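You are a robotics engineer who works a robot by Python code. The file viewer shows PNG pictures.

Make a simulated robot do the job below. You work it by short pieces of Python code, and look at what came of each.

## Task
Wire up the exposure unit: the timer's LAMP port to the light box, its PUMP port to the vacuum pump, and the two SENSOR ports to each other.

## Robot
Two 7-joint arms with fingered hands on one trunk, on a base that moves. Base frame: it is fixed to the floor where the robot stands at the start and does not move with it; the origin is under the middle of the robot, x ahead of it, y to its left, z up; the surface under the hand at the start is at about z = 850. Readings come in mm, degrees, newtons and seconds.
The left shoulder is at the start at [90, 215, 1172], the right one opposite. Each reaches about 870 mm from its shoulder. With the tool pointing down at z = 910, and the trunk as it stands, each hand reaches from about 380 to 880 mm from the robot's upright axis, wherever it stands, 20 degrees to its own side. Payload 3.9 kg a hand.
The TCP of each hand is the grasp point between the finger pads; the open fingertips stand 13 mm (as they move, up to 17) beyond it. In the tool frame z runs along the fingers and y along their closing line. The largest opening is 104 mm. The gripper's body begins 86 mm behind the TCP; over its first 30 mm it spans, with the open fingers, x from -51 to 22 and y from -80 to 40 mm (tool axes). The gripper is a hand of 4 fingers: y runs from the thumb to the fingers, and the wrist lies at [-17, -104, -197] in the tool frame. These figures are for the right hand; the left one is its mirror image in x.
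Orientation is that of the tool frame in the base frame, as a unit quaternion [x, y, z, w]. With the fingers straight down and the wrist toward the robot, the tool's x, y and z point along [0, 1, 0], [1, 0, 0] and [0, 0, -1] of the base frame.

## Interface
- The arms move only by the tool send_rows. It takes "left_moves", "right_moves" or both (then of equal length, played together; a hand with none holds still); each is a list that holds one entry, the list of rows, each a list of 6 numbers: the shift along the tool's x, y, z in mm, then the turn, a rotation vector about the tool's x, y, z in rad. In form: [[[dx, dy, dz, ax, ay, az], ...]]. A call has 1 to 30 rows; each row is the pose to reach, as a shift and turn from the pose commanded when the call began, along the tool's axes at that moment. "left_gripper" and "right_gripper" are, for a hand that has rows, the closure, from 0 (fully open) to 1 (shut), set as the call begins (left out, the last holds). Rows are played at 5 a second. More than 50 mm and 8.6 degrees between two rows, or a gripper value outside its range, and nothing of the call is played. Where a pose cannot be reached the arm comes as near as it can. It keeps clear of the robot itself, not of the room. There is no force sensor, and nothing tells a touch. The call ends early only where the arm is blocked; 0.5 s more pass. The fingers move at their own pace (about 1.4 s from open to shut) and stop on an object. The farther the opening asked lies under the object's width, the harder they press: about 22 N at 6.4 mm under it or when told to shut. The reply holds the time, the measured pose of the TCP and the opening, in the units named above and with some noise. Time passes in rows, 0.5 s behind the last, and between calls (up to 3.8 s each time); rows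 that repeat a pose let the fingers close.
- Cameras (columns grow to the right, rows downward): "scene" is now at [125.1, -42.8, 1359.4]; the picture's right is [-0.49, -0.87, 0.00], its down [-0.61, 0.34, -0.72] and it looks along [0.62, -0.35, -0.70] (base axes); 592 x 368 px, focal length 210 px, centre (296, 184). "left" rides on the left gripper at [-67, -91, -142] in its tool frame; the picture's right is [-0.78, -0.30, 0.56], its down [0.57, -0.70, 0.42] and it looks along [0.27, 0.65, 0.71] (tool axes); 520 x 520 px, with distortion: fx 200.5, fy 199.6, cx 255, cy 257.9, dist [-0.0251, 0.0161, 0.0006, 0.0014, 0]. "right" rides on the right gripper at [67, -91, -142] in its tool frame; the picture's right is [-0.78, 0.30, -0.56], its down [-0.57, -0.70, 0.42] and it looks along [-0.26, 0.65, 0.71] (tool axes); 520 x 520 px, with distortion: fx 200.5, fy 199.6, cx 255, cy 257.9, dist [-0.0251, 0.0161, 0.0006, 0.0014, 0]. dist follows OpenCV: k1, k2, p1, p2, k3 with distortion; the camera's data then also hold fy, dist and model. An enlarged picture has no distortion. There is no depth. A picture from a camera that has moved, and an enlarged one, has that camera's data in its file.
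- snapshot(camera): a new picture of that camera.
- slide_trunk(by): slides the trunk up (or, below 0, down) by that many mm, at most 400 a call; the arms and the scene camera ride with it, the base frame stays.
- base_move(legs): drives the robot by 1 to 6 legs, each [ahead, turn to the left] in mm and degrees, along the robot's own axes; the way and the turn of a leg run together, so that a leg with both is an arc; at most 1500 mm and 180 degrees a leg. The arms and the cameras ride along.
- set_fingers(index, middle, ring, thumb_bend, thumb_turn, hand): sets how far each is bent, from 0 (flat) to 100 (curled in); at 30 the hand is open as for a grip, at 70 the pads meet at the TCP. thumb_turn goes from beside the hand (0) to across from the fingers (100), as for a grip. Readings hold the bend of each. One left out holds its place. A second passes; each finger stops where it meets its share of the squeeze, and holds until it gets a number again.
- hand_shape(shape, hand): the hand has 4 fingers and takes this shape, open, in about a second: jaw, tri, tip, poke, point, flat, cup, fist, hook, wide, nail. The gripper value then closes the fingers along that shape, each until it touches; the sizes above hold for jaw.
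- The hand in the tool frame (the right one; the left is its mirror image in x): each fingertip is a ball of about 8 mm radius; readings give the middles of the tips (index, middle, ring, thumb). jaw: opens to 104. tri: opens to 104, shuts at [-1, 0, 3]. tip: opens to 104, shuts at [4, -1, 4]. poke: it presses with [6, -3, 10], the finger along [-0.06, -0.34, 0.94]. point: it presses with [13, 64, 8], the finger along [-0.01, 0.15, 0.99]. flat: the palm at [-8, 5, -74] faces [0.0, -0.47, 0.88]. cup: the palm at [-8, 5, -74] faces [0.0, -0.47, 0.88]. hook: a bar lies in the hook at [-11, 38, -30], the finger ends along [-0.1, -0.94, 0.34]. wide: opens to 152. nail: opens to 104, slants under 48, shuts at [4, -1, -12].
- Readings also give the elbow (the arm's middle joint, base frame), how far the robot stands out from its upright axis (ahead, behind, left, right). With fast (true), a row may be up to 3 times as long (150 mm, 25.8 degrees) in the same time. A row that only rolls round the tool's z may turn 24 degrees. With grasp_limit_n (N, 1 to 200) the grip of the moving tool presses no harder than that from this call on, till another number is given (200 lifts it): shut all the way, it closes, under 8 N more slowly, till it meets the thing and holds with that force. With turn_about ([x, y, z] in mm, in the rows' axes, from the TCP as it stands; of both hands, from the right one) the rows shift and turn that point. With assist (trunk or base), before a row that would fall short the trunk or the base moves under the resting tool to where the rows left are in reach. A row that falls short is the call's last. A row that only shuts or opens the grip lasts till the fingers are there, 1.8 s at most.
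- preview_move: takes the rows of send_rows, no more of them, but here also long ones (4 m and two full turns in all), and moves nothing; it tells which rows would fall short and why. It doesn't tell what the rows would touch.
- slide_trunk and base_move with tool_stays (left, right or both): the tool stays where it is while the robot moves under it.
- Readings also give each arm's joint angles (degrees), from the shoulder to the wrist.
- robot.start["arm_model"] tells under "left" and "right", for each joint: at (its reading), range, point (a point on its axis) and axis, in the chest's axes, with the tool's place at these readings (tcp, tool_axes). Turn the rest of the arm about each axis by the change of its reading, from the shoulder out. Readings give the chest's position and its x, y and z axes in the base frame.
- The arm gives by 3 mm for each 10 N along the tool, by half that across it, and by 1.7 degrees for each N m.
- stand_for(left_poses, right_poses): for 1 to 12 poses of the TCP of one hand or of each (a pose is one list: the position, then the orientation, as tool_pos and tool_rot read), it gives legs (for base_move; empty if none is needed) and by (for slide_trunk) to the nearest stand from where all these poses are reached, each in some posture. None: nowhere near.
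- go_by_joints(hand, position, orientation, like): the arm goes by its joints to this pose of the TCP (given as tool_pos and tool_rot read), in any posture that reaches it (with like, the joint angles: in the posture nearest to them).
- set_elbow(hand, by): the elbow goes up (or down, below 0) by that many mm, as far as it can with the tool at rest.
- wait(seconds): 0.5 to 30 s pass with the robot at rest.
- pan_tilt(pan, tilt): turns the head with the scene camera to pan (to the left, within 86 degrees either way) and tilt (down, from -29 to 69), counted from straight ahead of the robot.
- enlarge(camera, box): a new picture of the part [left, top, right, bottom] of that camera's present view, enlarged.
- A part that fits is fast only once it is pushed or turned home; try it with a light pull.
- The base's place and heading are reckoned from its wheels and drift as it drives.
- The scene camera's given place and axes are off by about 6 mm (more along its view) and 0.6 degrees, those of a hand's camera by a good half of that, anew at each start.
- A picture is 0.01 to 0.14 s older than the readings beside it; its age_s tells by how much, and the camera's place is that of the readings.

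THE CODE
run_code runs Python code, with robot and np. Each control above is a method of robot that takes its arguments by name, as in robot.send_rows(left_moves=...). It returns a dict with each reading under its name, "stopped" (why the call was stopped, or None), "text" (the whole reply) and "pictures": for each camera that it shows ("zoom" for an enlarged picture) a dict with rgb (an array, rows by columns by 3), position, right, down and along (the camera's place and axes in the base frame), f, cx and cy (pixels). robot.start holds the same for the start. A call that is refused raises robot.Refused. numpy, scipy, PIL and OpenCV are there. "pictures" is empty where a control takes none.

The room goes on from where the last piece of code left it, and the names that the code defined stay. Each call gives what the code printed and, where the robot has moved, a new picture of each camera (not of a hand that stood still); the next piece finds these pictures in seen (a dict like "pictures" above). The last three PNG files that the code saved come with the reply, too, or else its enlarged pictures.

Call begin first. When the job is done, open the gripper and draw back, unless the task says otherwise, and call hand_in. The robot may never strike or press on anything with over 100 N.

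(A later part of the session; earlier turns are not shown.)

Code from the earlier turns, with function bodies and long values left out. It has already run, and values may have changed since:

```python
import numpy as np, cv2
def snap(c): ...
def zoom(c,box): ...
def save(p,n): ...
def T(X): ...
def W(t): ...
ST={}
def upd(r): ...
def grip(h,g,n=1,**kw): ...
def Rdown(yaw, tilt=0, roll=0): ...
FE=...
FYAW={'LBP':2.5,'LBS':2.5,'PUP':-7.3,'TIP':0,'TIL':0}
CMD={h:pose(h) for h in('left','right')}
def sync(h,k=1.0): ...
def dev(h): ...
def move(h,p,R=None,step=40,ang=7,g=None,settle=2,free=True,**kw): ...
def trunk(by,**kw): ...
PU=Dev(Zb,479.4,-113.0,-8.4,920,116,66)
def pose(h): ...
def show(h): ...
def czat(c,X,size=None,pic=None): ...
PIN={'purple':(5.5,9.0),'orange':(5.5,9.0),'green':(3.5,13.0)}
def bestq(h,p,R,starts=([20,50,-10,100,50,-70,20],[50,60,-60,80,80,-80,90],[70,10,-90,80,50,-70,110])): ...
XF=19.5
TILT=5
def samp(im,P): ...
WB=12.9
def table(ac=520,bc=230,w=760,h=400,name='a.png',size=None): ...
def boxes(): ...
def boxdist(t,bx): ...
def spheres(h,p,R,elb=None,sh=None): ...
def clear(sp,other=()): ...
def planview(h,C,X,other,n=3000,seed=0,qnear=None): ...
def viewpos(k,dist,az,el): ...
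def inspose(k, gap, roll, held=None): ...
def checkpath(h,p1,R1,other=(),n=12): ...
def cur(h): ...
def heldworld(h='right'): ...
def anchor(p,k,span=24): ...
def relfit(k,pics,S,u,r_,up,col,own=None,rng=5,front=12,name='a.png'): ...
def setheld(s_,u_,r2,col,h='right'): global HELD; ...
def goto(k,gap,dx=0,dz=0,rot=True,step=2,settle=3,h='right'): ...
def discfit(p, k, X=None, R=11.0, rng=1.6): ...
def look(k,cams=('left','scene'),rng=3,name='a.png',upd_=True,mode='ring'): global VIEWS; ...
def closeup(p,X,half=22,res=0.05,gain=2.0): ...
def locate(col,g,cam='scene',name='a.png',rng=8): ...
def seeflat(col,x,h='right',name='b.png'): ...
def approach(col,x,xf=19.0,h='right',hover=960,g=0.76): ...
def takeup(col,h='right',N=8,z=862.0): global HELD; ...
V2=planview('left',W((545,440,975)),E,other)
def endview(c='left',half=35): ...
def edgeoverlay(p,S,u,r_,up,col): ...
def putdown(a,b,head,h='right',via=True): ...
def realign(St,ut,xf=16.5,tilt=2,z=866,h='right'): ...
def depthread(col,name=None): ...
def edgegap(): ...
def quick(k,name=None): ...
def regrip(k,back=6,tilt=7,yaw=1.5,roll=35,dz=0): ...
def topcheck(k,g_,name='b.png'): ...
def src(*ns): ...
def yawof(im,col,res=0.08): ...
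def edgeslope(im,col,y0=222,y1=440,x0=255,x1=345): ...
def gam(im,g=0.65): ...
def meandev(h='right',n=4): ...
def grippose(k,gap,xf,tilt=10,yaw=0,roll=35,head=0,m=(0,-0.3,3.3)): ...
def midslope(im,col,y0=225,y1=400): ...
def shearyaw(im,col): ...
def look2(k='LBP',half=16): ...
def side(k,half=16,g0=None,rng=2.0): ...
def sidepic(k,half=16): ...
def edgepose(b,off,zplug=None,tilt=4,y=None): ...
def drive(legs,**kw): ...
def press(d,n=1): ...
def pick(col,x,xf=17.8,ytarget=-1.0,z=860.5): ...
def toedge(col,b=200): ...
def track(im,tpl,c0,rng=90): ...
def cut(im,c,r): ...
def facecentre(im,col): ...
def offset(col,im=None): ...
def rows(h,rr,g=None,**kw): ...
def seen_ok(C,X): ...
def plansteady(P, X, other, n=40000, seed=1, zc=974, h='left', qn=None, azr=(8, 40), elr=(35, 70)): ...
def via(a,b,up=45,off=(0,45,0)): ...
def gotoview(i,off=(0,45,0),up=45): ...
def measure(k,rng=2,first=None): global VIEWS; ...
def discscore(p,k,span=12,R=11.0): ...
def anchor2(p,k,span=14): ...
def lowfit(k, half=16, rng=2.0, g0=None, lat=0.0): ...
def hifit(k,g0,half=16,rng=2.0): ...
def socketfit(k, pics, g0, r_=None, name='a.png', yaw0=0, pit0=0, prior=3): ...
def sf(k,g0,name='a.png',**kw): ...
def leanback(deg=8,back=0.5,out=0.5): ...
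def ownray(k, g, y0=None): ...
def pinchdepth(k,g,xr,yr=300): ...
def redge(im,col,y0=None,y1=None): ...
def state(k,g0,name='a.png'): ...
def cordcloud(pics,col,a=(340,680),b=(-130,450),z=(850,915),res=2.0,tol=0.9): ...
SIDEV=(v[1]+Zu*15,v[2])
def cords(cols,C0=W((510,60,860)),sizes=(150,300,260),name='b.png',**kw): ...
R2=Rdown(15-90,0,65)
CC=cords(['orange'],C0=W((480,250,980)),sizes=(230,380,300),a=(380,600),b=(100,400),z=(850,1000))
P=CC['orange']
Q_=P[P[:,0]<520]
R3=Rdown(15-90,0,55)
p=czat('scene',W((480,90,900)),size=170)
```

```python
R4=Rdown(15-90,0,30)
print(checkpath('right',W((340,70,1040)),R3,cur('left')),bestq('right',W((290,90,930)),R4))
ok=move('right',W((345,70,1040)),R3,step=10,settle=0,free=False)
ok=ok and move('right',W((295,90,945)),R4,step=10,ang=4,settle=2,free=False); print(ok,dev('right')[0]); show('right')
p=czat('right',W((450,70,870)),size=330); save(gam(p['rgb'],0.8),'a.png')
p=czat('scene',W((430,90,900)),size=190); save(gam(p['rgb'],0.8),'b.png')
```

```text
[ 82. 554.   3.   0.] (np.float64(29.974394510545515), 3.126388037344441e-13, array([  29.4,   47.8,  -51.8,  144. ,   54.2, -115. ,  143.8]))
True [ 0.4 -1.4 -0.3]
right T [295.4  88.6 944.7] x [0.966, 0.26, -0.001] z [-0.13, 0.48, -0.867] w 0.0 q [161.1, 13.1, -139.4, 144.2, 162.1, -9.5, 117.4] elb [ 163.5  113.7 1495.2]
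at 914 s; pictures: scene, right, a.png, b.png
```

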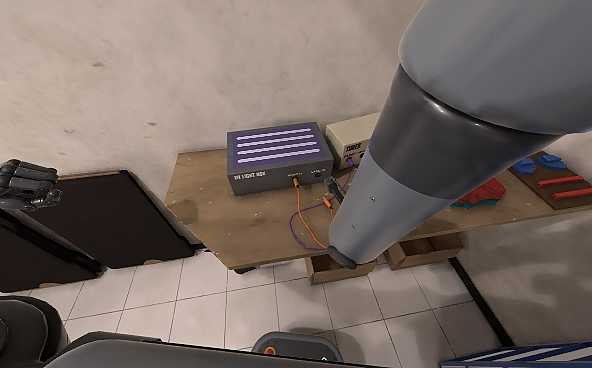

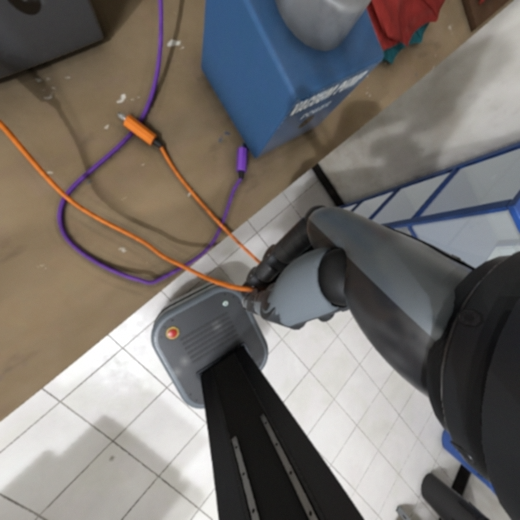

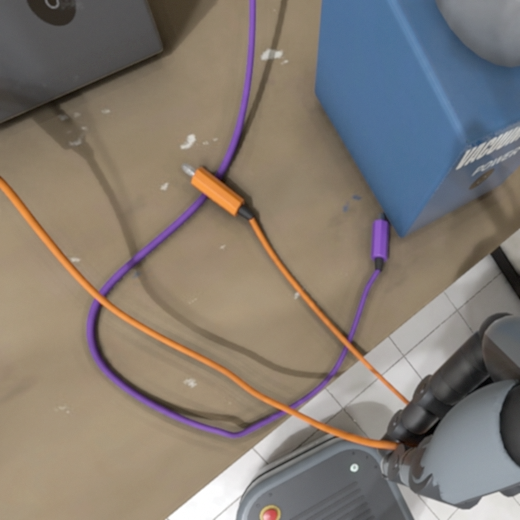

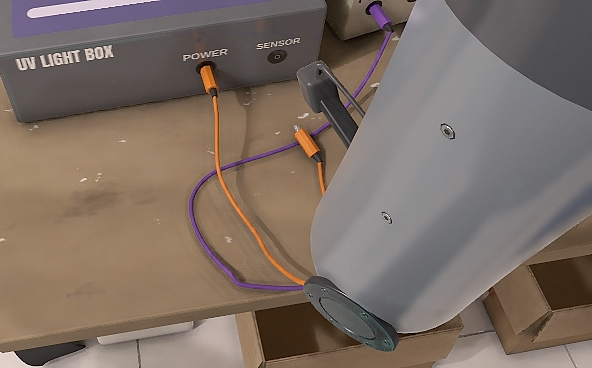

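```python
grip('right',0.55,n=6)
move('right',W((305,85,975)),Rdown(15-90,0,10),step=10,ang=5,settle=2,free=False)
move('right',W((400,60,1060)),Rdown(30-90,0,5),step=20,ang=5,settle=0)
move('right',W((520,30,1080)),Rdown(-45,0,0),step=25,ang=5,settle=2); show('right')
r=upd(robot.set_elbow(hand='right',by=-200)); sync('right'); show('right'); print([l for l in r['text'].split('\n')][-3:])
table(480,100,600,360,name='b.png',size=180)
```

```text
["right hand out of reach, approached as far as the arm can: row 2 (row 2: the arm would meet the robot's body; short by 7.0 mm and 4.0 degrees)"] [164.5, 10.5, -137.4, 143.9, 163.0, -11.8, 119.8]
dev right [-4.   2.1  1.5] [ 0.1 -0.2  0.1]
dev right [-4.3  0.1 -0.3] [ 0.  -0.3 -0.2]
right T [ 515.7   30.1 1079.7] x [0.71, 0.704, 0.004] z [0.004, 0.001, -1.0] w 44.7 q [148.5, 39.5, -139.5, 122.4, 94.1, -48.5, 121.9] elb [ 177.1  -35.7 1490.1]
right T [ 516.3   30.2 1080.1] x [0.704, 0.71, 0.004] z [0.004, 0.001, -1.0] w 44.7 q [91.6, 59.0, -81.2, 122.7, 64.6, -94.9, 113.0] elb [ 218.5 -191.8 1295. ]
['chest position: [100.7, 236.5, 1213.6]', 'chest axes: [[0.7981, -0.6025, 0.0], [0.6025, 0.7981, -0.0003], [0.0002, 0.0002, 1.0]]', 'head pan, tilt: [5.0, 50.0]']
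at 923 s; pictures: scene, right, b.png
```

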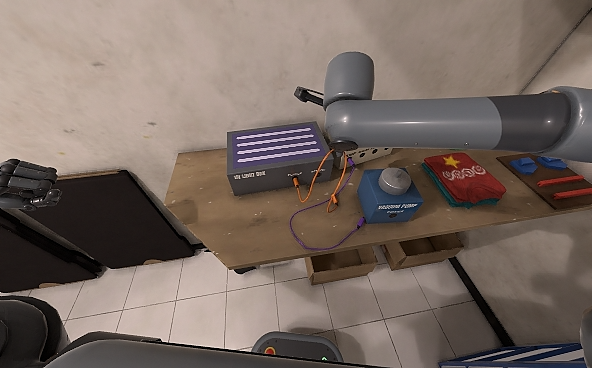

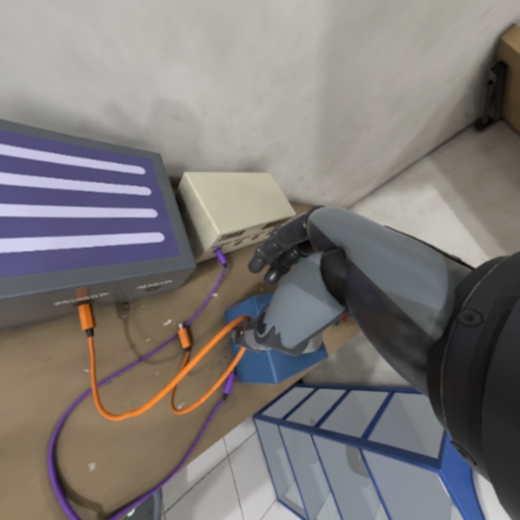

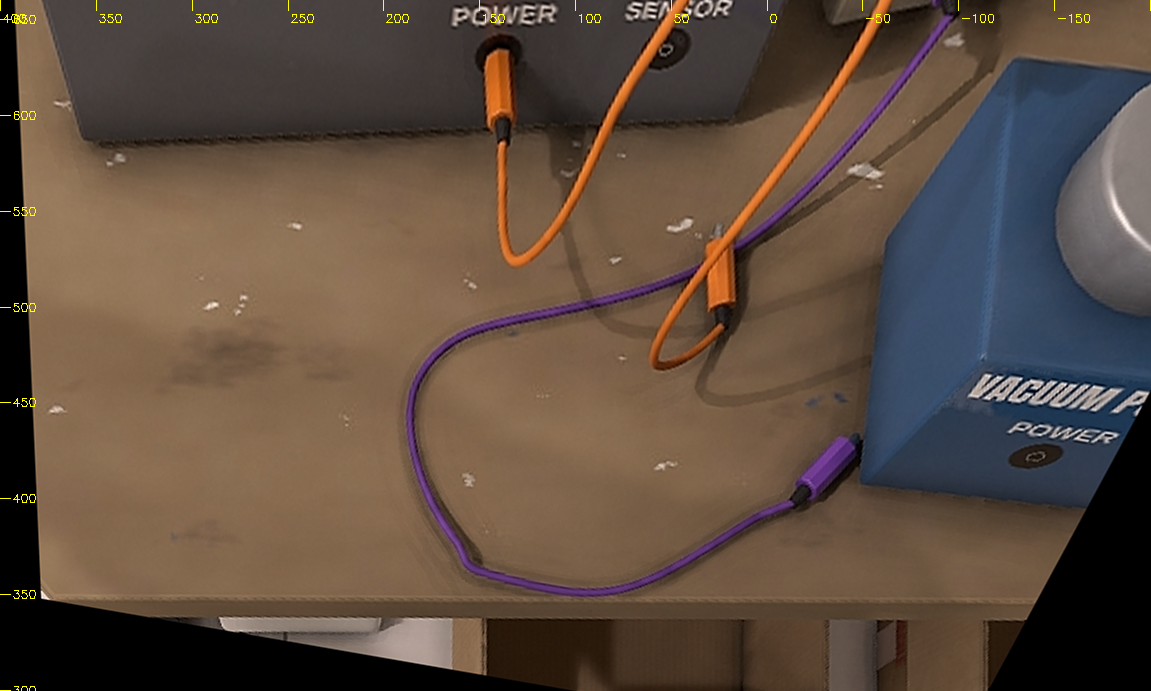

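```python
R5=Rdown(40-90,0,5)
ok=move('right',W((420,40,1030)),R5,step=15,ang=5,settle=0,free=False)
ok=ok and move('right',W((375,45,950)),R5,step=12,ang=5,settle=2,free=False); show('right')
grip('right',0.0,n=7)
p=czat('right',W((390,60,930)),size=330); save(gam(p['rgb'],0.8),'a.png')
p=czat('scene',W((430,70,900)),size=190); save(gam(p['rgb'],0.8),'b.png')
```

```text
right T [377.   45.5 949.5] x [0.767, 0.642, -0.0] z [-0.057, 0.068, -0.996] w 45.2 q [60.6, 59.5, -78.2, 143.7, 44.1, -106.1, 130.0] elb [ 176.8 -225.7 1171.9]
at 935 s; pictures: scene, right, a.png, b.png
```

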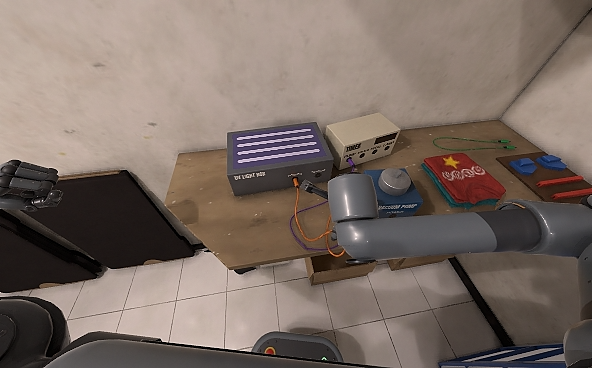

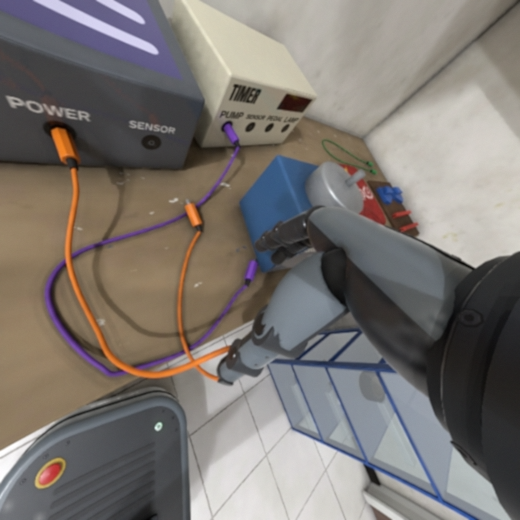

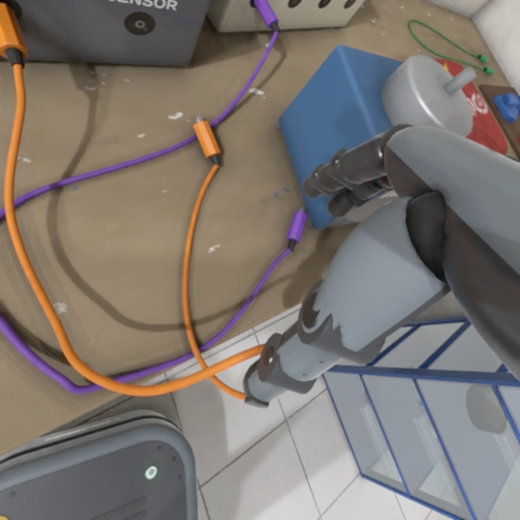

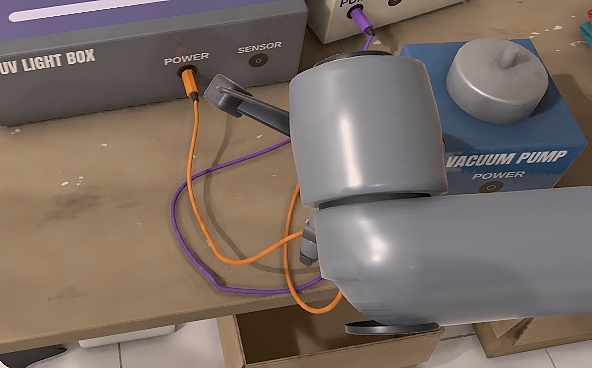

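```python
ok=move('right',W((385,45,1020)),R5,step=25,settle=3,free=False)
p=czat('right',W((390,60,930)),size=330); save(gam(p['rgb'],0.8),'a.png')
p=czat('scene',W((430,70,900)),size=190); save(gam(p['rgb'],0.8),'b.png')
```

```text
dev right [5.1 2.6 1. ] [ 0.1  0.1 -0.1]
at 940 s; pictures: scene, right, a.png, b.png
```

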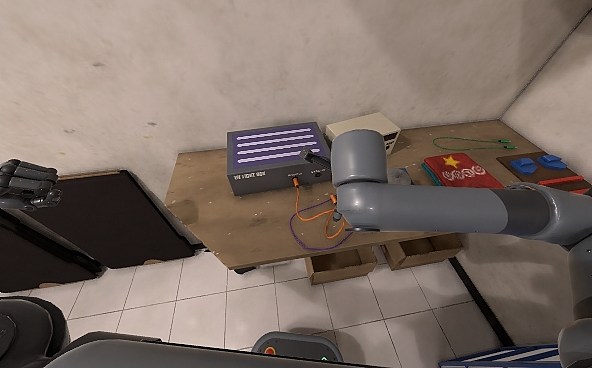

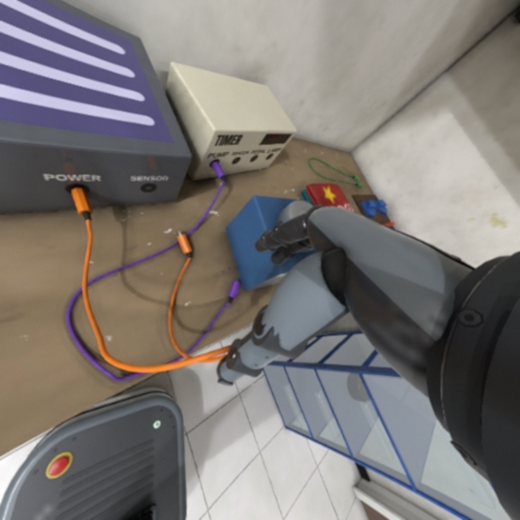

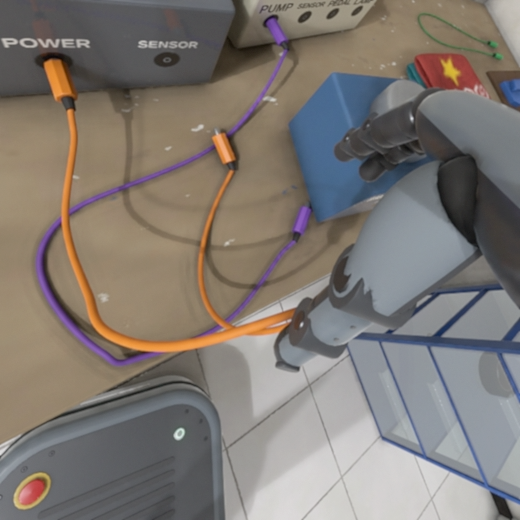

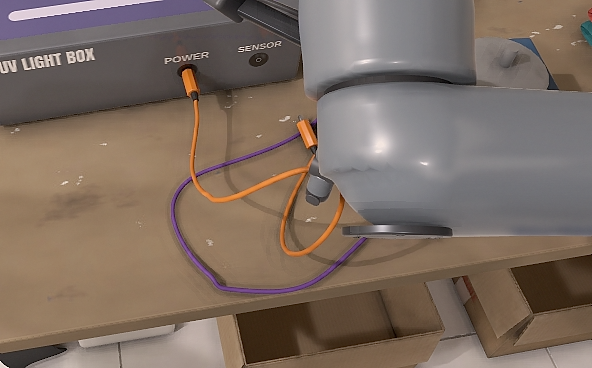

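```python
print(ST['right_fingertips'],dev('right')); 
move('left',SIDEV[0]+W((-60,90,20)),SIDEV[1],step=30,settle=3)
p0,R0_=pose('right'); th=p0+R0_@np.array([0,-55,-20.])
p=czat('left',th,size=90); save(cv2.resize(gam(p['rgb'],0.7),None,fx=1.7,fy=1.7,interpolation=cv2.INTER_CUBIC),'a.png')
p=czat('right',th,size=150); save(cv2.resize(gam(p['rgb'],0.7),None,fx=1.7,fy=1.7,interpolation=cv2.INTER_CUBIC),'b.png')
```

```text
[[12.0, 58.9, 3.6], [-11.6, 60.1, 3.7], [-29.7, -7.3, -54.1], [-0.4, -59.9, 1.0]] (array([5.1, 2.6, 1. ]), array([ 0.1,  0.1, -0.1]))
at 947 s; pictures: scene, left, a.png, b.png
```

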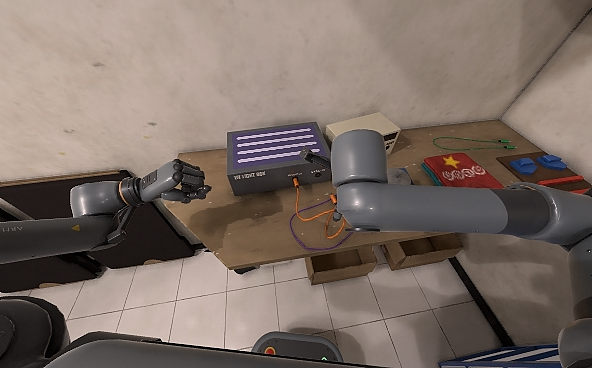

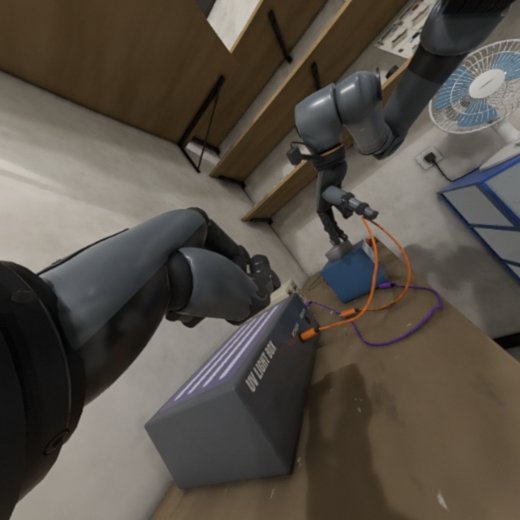

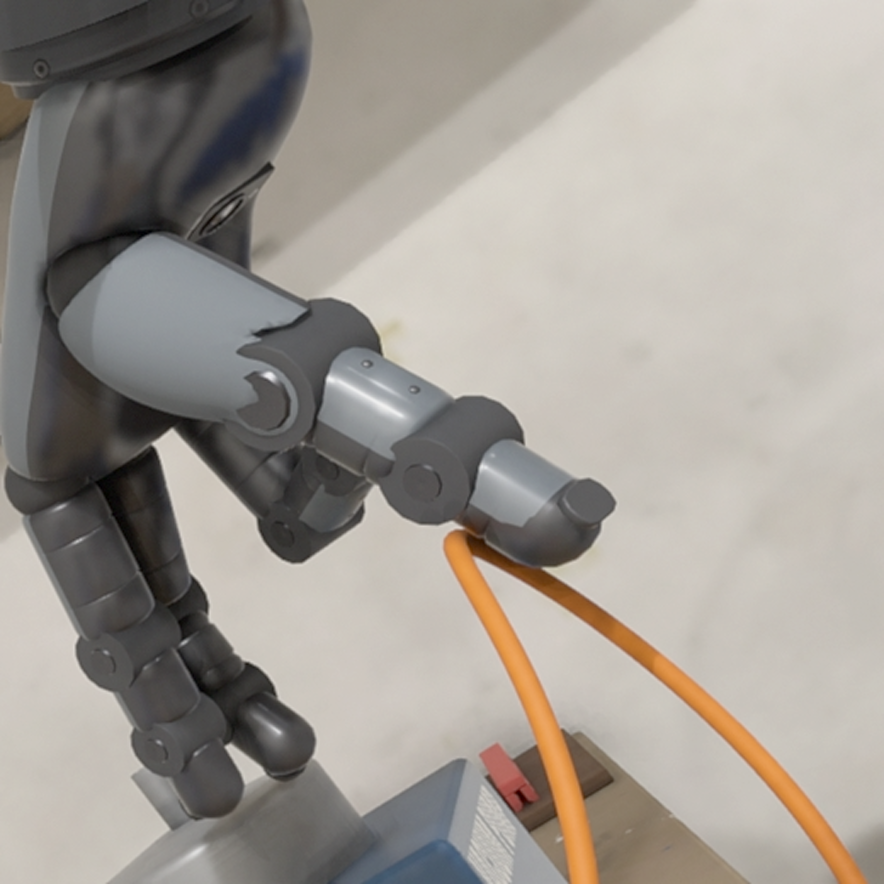

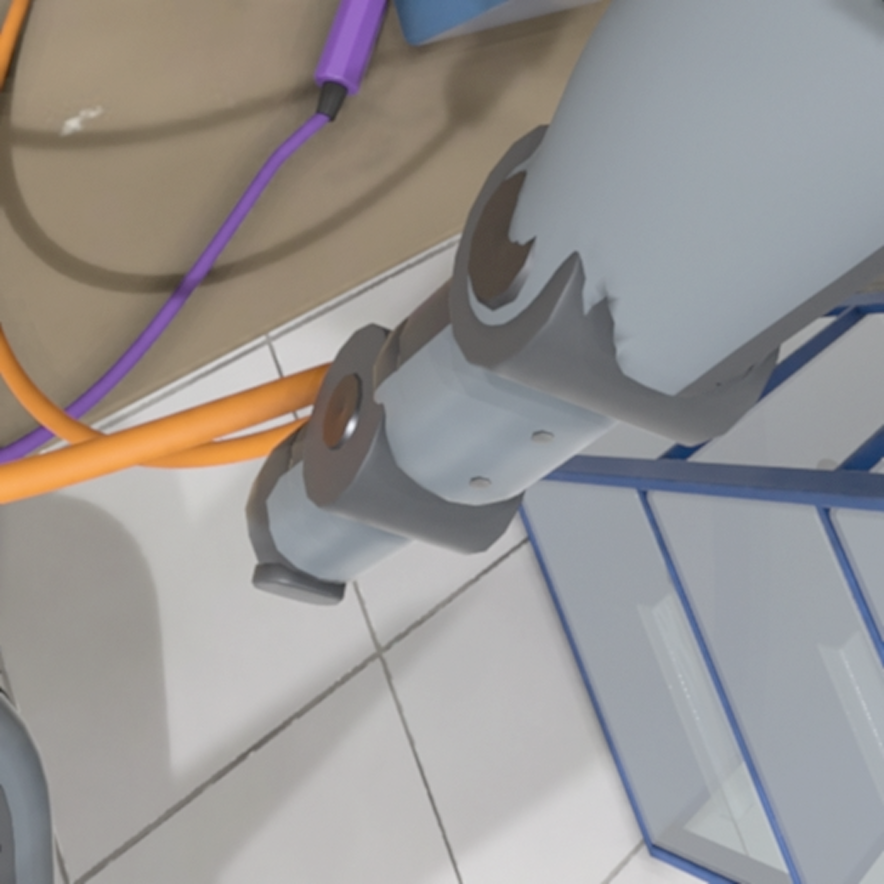

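```python
import types
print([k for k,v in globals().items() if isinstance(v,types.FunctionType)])
r=robot.snapshot(camera='right'); 
from PIL import Image
Image.fromarray(r['pictures']['right']['rgb']).save('a.png')
r=robot.snapshot(camera='left'); Image.fromarray(r['pictures']['left']['rgb']).save('b.png')
r=robot.snapshot(camera='scene'); Image.fromarray(r['pictures']['scene']['rgb']).save('c.png')
print(r['text'][:1500])
```

```text
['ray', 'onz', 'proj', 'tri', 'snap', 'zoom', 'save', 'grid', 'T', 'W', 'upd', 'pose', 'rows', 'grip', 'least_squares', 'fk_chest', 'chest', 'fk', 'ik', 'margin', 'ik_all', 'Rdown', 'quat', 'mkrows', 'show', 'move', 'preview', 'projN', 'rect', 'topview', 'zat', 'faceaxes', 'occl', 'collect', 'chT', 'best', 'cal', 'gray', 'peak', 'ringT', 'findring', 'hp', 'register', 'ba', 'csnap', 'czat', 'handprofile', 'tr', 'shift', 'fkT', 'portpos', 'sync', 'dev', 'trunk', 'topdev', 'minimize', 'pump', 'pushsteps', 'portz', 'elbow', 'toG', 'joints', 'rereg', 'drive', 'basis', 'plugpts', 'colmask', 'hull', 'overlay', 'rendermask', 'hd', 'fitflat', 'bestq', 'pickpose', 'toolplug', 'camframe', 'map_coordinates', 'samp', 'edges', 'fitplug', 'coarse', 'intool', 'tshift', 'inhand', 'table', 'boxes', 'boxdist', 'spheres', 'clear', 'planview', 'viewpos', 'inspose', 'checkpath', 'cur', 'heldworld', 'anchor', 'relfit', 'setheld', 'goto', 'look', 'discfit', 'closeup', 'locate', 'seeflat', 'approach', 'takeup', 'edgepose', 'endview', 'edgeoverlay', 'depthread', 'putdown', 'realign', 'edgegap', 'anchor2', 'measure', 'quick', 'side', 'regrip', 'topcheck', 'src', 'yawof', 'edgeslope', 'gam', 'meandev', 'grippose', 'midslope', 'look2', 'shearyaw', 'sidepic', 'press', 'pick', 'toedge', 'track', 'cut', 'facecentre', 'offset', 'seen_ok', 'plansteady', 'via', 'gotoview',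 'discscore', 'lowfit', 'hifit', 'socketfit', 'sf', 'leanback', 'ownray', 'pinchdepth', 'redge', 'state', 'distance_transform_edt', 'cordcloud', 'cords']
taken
at 950 s; pictures: a.png, b.png, c.png
```

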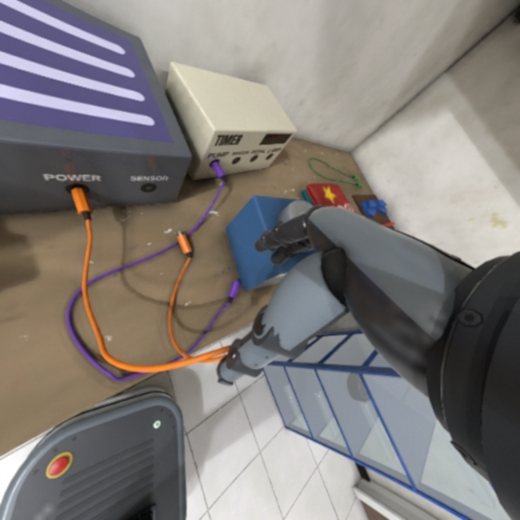

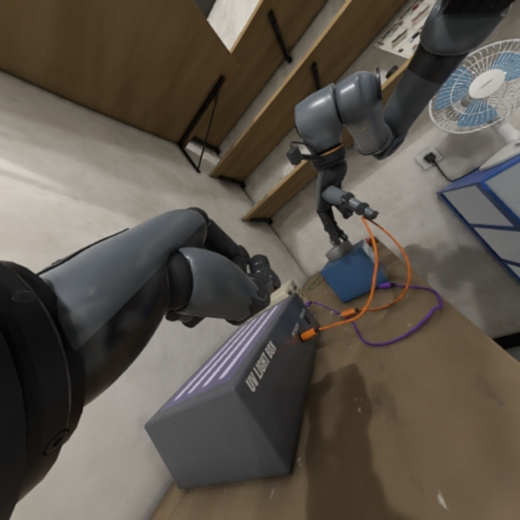

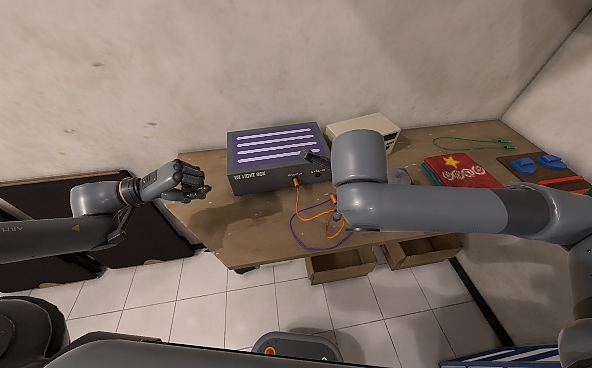

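```python
r=robot.enlarge(camera='left',box=[325,170,405,250]); Image.fromarray(r['pictures']['zoom']['rgb']).save('a.png')
r=robot.enlarge(camera='right',box=[180,300,290,410]); Image.fromarray(r['pictures']['zoom']['rgb']).save('b.png')
```

```text
at 953 s; pictures: a.png, b.png
```

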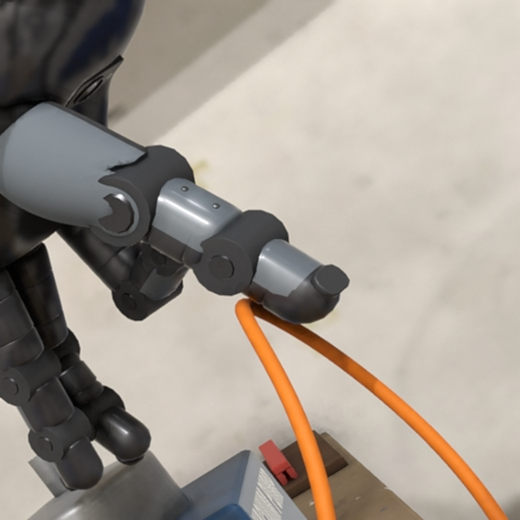

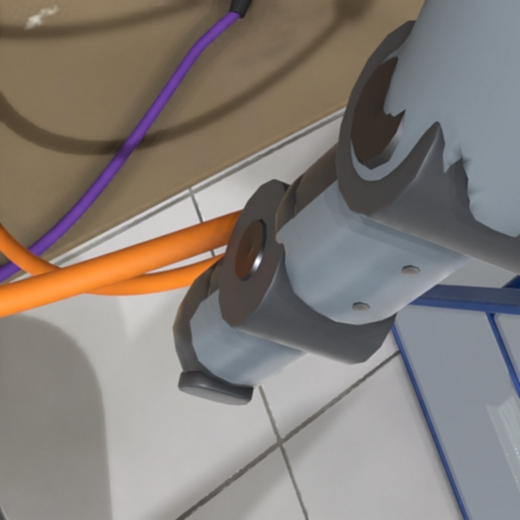

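```python
p,R=CMD['right']
move('right',p+W((10,0,50)),step=15); show('right')
save(zoom('left',[300,140,440,280]),'a.png'); save(snap('right'),'b.png')
```

```text
['right hand out of reach, approached as far as the arm can: row 1 (row 1: joint 4, 6 at its end (1 is at the shoulder); short by 13.0 mm and 0.0 degrees)'] [60.2, 57.3, -62.1, 143.9, 54.5, -115.3, 124.8]
right T [ 390.2   47.5 1020.9] x [0.767, 0.642, -0.0] z [-0.057, 0.068, -0.996] w 94.5 q [60.2, 57.3, -62.1, 143.9, 54.5, -115.3, 124.8] elb [ 187.2 -219.7 1173.2]
at 956 s; pictures: scene, a.png, b.png
```

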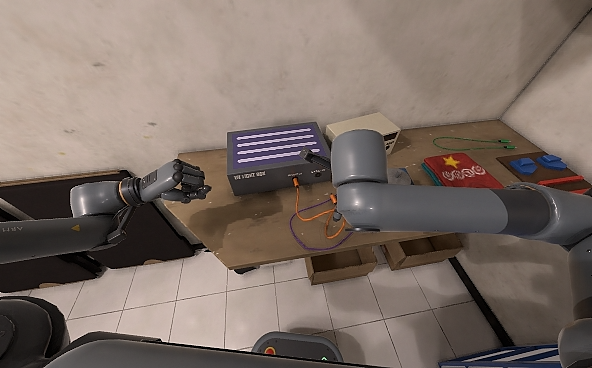

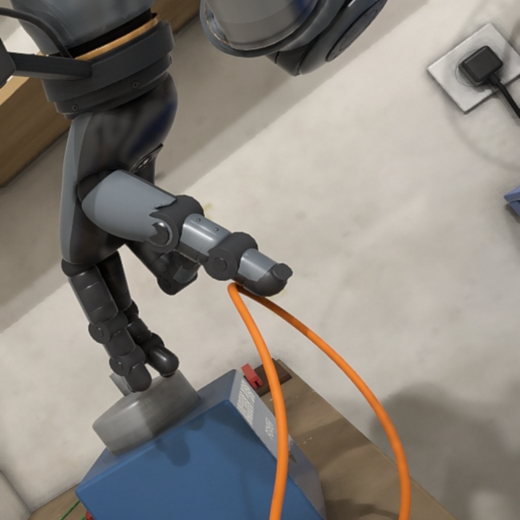

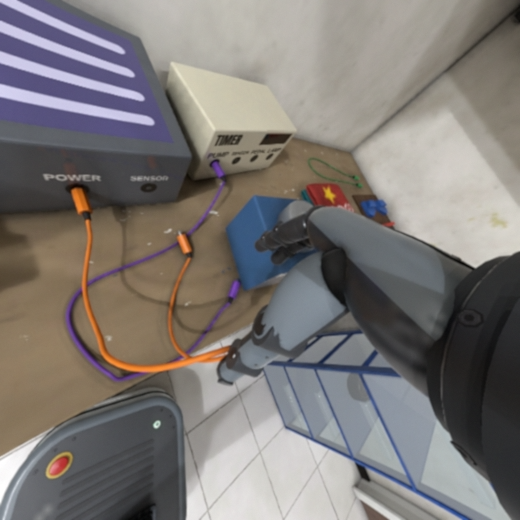

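```python
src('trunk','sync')
trunk(60); show('right'); show('left')
save(zoom('left',[300,140,440,280]),'a.png'); save(snap('right'),'b.png')
```

```text
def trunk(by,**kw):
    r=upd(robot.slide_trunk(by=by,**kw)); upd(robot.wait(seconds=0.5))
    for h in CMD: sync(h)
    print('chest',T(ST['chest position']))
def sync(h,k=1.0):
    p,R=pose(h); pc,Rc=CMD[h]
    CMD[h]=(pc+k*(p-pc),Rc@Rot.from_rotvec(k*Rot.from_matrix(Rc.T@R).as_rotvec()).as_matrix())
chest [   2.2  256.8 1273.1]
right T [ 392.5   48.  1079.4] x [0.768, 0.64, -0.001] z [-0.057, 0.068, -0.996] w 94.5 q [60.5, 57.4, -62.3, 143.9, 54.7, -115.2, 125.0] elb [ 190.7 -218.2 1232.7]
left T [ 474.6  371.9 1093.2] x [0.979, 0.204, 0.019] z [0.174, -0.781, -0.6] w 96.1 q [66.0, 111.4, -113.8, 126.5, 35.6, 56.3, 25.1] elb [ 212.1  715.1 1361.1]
at 961 s; pictures: scene, right, left, a.png, b.png
```

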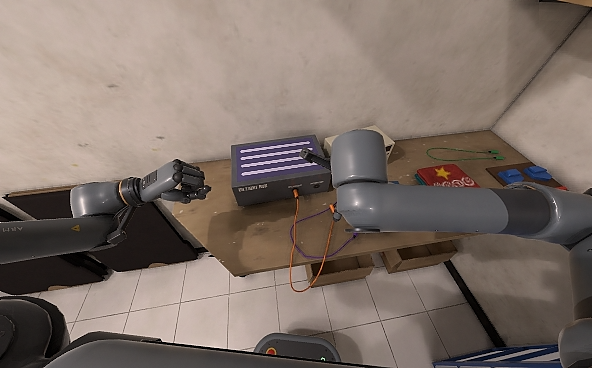

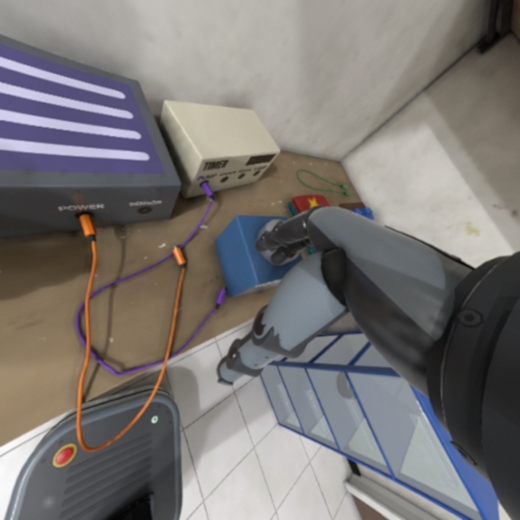

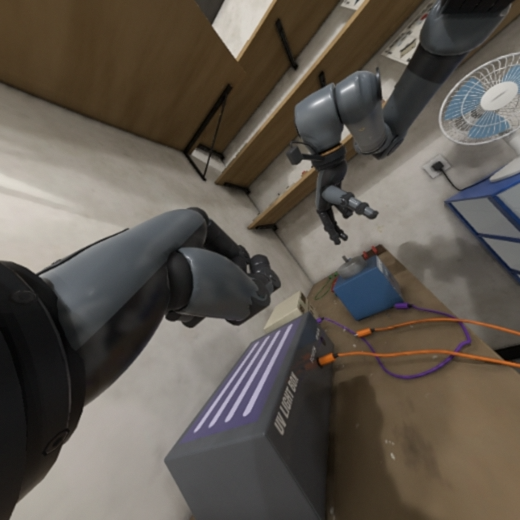

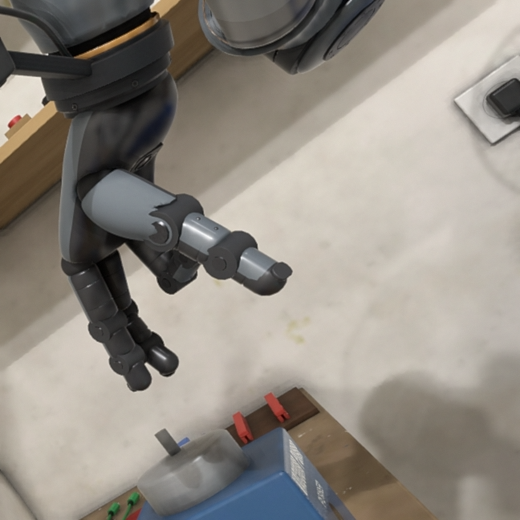

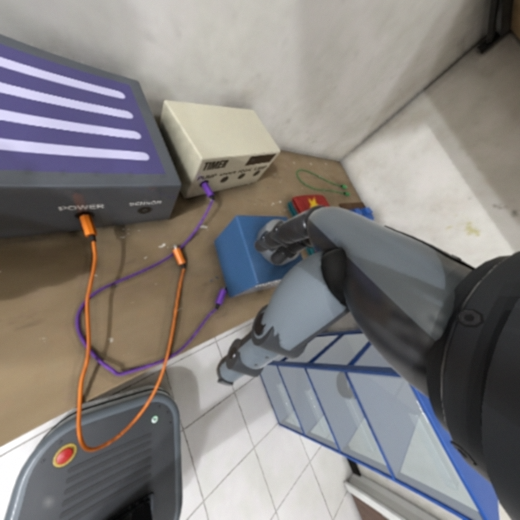

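```python
out=cords(['orange','purple'],C0=W((450,60,860)),sizes=(170,330,300))
print(WB,PIN,XF,TILT)
print({k:np.round(v,1).tolist() for k,v in FE.items()},FYAW)
print(PU.x)
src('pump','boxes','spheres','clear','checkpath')
```

```text
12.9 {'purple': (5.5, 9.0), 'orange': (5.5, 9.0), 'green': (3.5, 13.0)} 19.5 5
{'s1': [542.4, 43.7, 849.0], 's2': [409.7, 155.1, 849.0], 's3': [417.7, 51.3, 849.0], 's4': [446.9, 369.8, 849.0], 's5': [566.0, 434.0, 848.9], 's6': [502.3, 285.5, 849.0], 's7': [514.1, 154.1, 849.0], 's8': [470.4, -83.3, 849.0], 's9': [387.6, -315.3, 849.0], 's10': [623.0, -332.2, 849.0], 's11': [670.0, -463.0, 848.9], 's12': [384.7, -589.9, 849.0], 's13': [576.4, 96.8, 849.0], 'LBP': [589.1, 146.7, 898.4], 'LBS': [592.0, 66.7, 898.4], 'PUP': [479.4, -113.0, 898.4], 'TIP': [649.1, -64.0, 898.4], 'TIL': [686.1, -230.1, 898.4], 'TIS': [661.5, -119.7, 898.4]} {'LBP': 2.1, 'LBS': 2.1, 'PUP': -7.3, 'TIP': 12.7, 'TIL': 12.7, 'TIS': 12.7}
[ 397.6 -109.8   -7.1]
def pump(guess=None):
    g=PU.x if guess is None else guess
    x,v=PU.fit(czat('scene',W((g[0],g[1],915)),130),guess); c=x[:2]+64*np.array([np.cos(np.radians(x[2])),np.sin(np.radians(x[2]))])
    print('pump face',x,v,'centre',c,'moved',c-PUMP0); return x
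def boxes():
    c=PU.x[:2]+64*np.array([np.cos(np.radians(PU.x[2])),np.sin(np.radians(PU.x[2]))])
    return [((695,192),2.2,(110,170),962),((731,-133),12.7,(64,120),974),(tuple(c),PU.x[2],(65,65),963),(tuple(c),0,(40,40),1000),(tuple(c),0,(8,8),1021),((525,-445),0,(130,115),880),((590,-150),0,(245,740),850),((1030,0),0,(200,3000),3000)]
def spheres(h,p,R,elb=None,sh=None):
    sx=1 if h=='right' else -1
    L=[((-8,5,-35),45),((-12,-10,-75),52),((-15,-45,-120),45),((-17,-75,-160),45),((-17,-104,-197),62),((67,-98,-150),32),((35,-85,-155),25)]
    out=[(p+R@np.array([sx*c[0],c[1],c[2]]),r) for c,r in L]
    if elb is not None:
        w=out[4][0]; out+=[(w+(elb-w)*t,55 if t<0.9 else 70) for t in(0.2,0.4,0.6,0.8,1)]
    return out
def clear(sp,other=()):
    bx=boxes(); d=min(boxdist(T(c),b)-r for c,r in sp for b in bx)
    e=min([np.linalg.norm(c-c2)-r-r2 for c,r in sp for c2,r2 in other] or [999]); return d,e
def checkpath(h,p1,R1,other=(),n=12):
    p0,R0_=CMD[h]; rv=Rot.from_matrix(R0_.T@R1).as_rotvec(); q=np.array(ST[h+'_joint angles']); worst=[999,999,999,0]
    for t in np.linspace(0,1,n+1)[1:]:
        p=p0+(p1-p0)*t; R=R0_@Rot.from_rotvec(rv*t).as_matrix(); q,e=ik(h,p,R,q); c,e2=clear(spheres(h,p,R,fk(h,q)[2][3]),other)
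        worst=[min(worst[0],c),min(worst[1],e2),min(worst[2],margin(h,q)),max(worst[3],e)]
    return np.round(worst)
at 965 s; pictures: a.png, b.png
```

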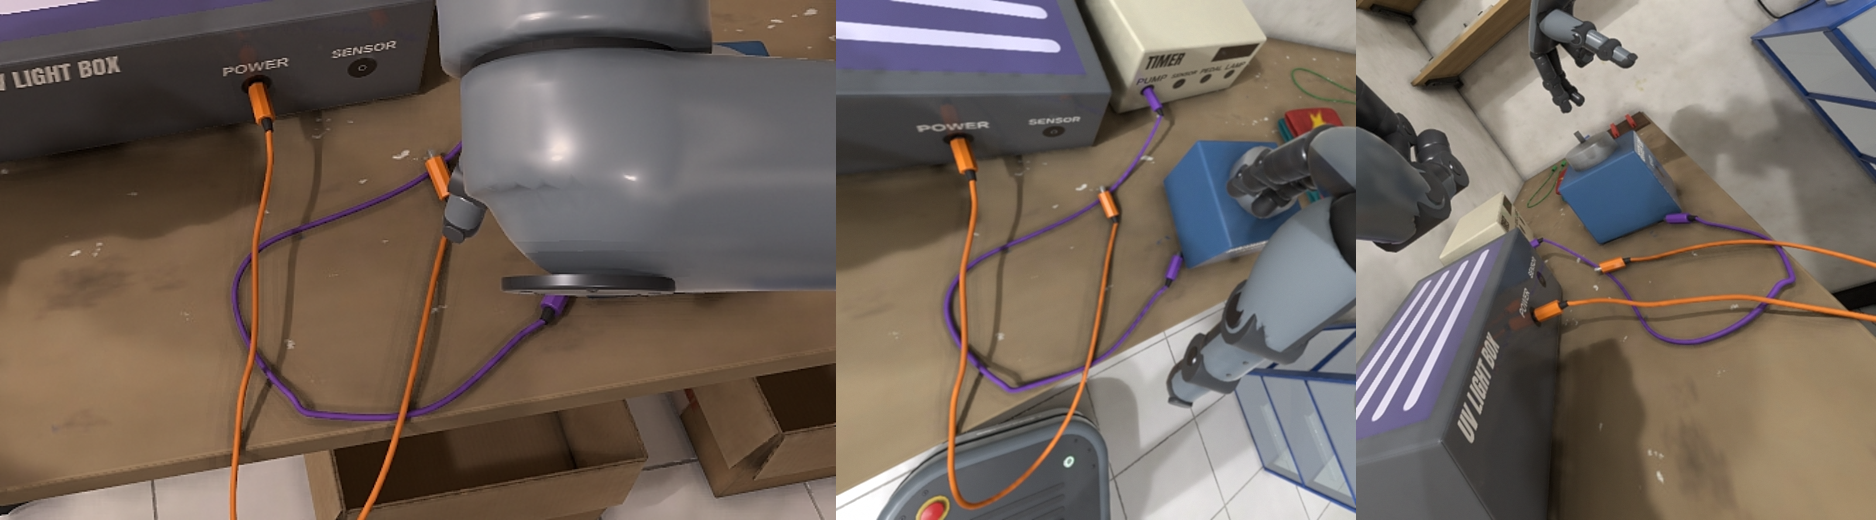

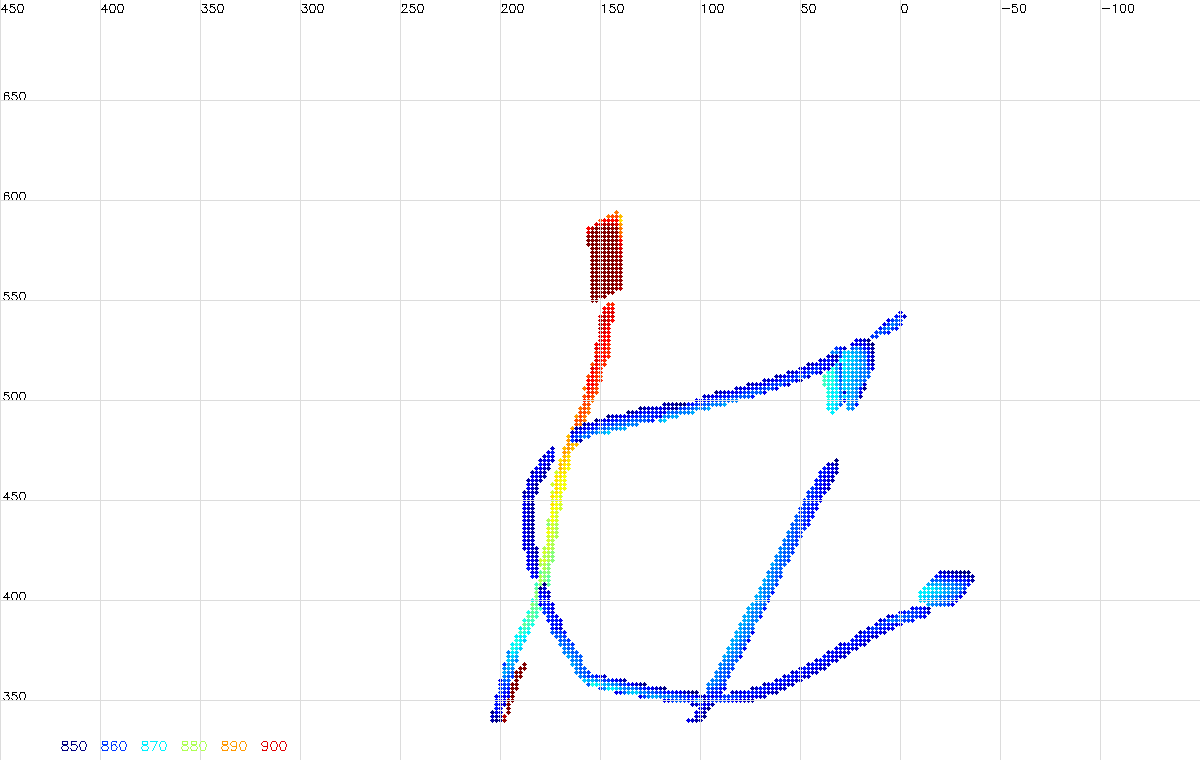

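```python
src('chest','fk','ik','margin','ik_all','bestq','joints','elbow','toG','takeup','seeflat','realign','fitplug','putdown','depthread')
print(T(V2[2][1]),T(V2[2][2][:,2]),V2[2][3] if len(V2[2])>3 else None)
```

```text
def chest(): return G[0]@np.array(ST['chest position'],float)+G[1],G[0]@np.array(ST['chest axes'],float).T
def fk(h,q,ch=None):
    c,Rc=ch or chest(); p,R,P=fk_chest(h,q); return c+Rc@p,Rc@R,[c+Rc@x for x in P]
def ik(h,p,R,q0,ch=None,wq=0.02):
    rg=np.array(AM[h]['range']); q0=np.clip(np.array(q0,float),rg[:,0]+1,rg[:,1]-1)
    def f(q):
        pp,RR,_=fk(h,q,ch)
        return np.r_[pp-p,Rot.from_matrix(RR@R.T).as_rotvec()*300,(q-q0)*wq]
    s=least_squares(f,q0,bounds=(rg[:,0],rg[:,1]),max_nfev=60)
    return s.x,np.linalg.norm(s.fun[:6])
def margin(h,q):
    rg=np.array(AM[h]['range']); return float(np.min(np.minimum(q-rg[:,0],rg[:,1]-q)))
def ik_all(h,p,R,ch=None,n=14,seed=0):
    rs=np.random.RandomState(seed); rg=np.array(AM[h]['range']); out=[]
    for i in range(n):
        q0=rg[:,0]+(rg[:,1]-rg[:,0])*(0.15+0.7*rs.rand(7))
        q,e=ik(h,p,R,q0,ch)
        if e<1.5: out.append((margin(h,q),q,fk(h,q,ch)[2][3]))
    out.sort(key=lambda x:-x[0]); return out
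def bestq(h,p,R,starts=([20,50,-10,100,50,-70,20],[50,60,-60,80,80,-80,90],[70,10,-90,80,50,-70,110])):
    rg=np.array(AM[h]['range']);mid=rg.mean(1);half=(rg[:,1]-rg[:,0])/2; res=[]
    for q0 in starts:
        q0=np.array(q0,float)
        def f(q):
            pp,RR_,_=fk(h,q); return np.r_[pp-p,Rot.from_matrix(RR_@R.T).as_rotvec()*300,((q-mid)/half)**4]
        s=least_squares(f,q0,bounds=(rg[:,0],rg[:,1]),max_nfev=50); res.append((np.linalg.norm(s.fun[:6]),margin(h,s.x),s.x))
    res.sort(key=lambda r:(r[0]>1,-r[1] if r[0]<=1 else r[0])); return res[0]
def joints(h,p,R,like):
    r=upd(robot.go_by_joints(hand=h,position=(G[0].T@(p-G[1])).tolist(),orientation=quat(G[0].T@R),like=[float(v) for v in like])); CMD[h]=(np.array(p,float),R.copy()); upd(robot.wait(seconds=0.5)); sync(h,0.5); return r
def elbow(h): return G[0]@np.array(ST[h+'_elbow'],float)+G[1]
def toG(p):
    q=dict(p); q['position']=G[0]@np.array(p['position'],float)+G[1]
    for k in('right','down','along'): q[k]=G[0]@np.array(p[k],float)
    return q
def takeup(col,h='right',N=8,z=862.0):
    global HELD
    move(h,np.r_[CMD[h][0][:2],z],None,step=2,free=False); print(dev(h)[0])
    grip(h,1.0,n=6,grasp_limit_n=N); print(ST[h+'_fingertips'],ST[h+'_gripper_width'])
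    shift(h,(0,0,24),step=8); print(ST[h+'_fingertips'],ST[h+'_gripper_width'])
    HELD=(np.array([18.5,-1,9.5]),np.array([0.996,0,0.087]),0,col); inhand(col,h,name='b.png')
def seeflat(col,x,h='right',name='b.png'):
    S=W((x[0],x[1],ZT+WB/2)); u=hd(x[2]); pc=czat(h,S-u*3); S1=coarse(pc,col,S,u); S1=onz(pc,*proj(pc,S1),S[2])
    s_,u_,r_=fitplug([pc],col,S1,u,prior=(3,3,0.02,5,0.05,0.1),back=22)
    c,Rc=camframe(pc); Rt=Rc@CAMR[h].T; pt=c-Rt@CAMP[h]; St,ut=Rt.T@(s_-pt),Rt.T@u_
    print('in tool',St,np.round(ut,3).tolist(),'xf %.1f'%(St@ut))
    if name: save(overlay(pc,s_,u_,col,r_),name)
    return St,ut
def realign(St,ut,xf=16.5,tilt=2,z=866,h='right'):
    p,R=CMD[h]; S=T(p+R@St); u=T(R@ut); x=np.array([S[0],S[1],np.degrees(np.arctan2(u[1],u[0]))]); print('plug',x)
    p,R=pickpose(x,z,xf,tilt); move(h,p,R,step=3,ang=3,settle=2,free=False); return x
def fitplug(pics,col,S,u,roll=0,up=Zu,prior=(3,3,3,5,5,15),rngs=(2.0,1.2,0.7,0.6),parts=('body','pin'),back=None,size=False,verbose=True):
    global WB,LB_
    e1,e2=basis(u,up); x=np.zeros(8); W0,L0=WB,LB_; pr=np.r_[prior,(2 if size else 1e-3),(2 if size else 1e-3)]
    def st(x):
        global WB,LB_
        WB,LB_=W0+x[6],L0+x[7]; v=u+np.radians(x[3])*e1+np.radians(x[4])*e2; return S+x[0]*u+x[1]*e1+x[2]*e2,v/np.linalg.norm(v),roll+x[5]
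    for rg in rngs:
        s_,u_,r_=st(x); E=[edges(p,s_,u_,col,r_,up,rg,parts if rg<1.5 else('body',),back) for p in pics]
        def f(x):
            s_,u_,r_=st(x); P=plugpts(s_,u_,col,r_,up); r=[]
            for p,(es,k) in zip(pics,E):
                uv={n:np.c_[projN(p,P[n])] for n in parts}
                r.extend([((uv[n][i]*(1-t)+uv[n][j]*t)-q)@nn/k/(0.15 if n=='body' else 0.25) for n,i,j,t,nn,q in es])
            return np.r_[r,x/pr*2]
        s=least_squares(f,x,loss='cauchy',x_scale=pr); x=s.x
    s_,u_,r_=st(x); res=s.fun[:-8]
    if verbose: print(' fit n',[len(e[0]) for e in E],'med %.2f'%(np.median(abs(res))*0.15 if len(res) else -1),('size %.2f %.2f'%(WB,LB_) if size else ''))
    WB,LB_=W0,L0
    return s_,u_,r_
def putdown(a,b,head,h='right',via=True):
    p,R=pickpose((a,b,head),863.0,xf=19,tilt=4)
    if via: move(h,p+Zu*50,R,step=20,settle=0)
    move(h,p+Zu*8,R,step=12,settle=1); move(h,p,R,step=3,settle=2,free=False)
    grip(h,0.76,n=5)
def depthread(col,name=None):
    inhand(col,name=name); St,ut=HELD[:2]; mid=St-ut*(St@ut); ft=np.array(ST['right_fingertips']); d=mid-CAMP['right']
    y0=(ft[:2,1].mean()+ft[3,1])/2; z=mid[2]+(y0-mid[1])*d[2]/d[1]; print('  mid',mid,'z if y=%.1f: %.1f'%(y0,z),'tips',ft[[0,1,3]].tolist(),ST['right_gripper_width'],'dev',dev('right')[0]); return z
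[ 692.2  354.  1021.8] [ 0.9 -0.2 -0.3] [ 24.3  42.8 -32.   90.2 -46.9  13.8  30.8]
at 965 s; pictures: none, as the robot has not moved
```

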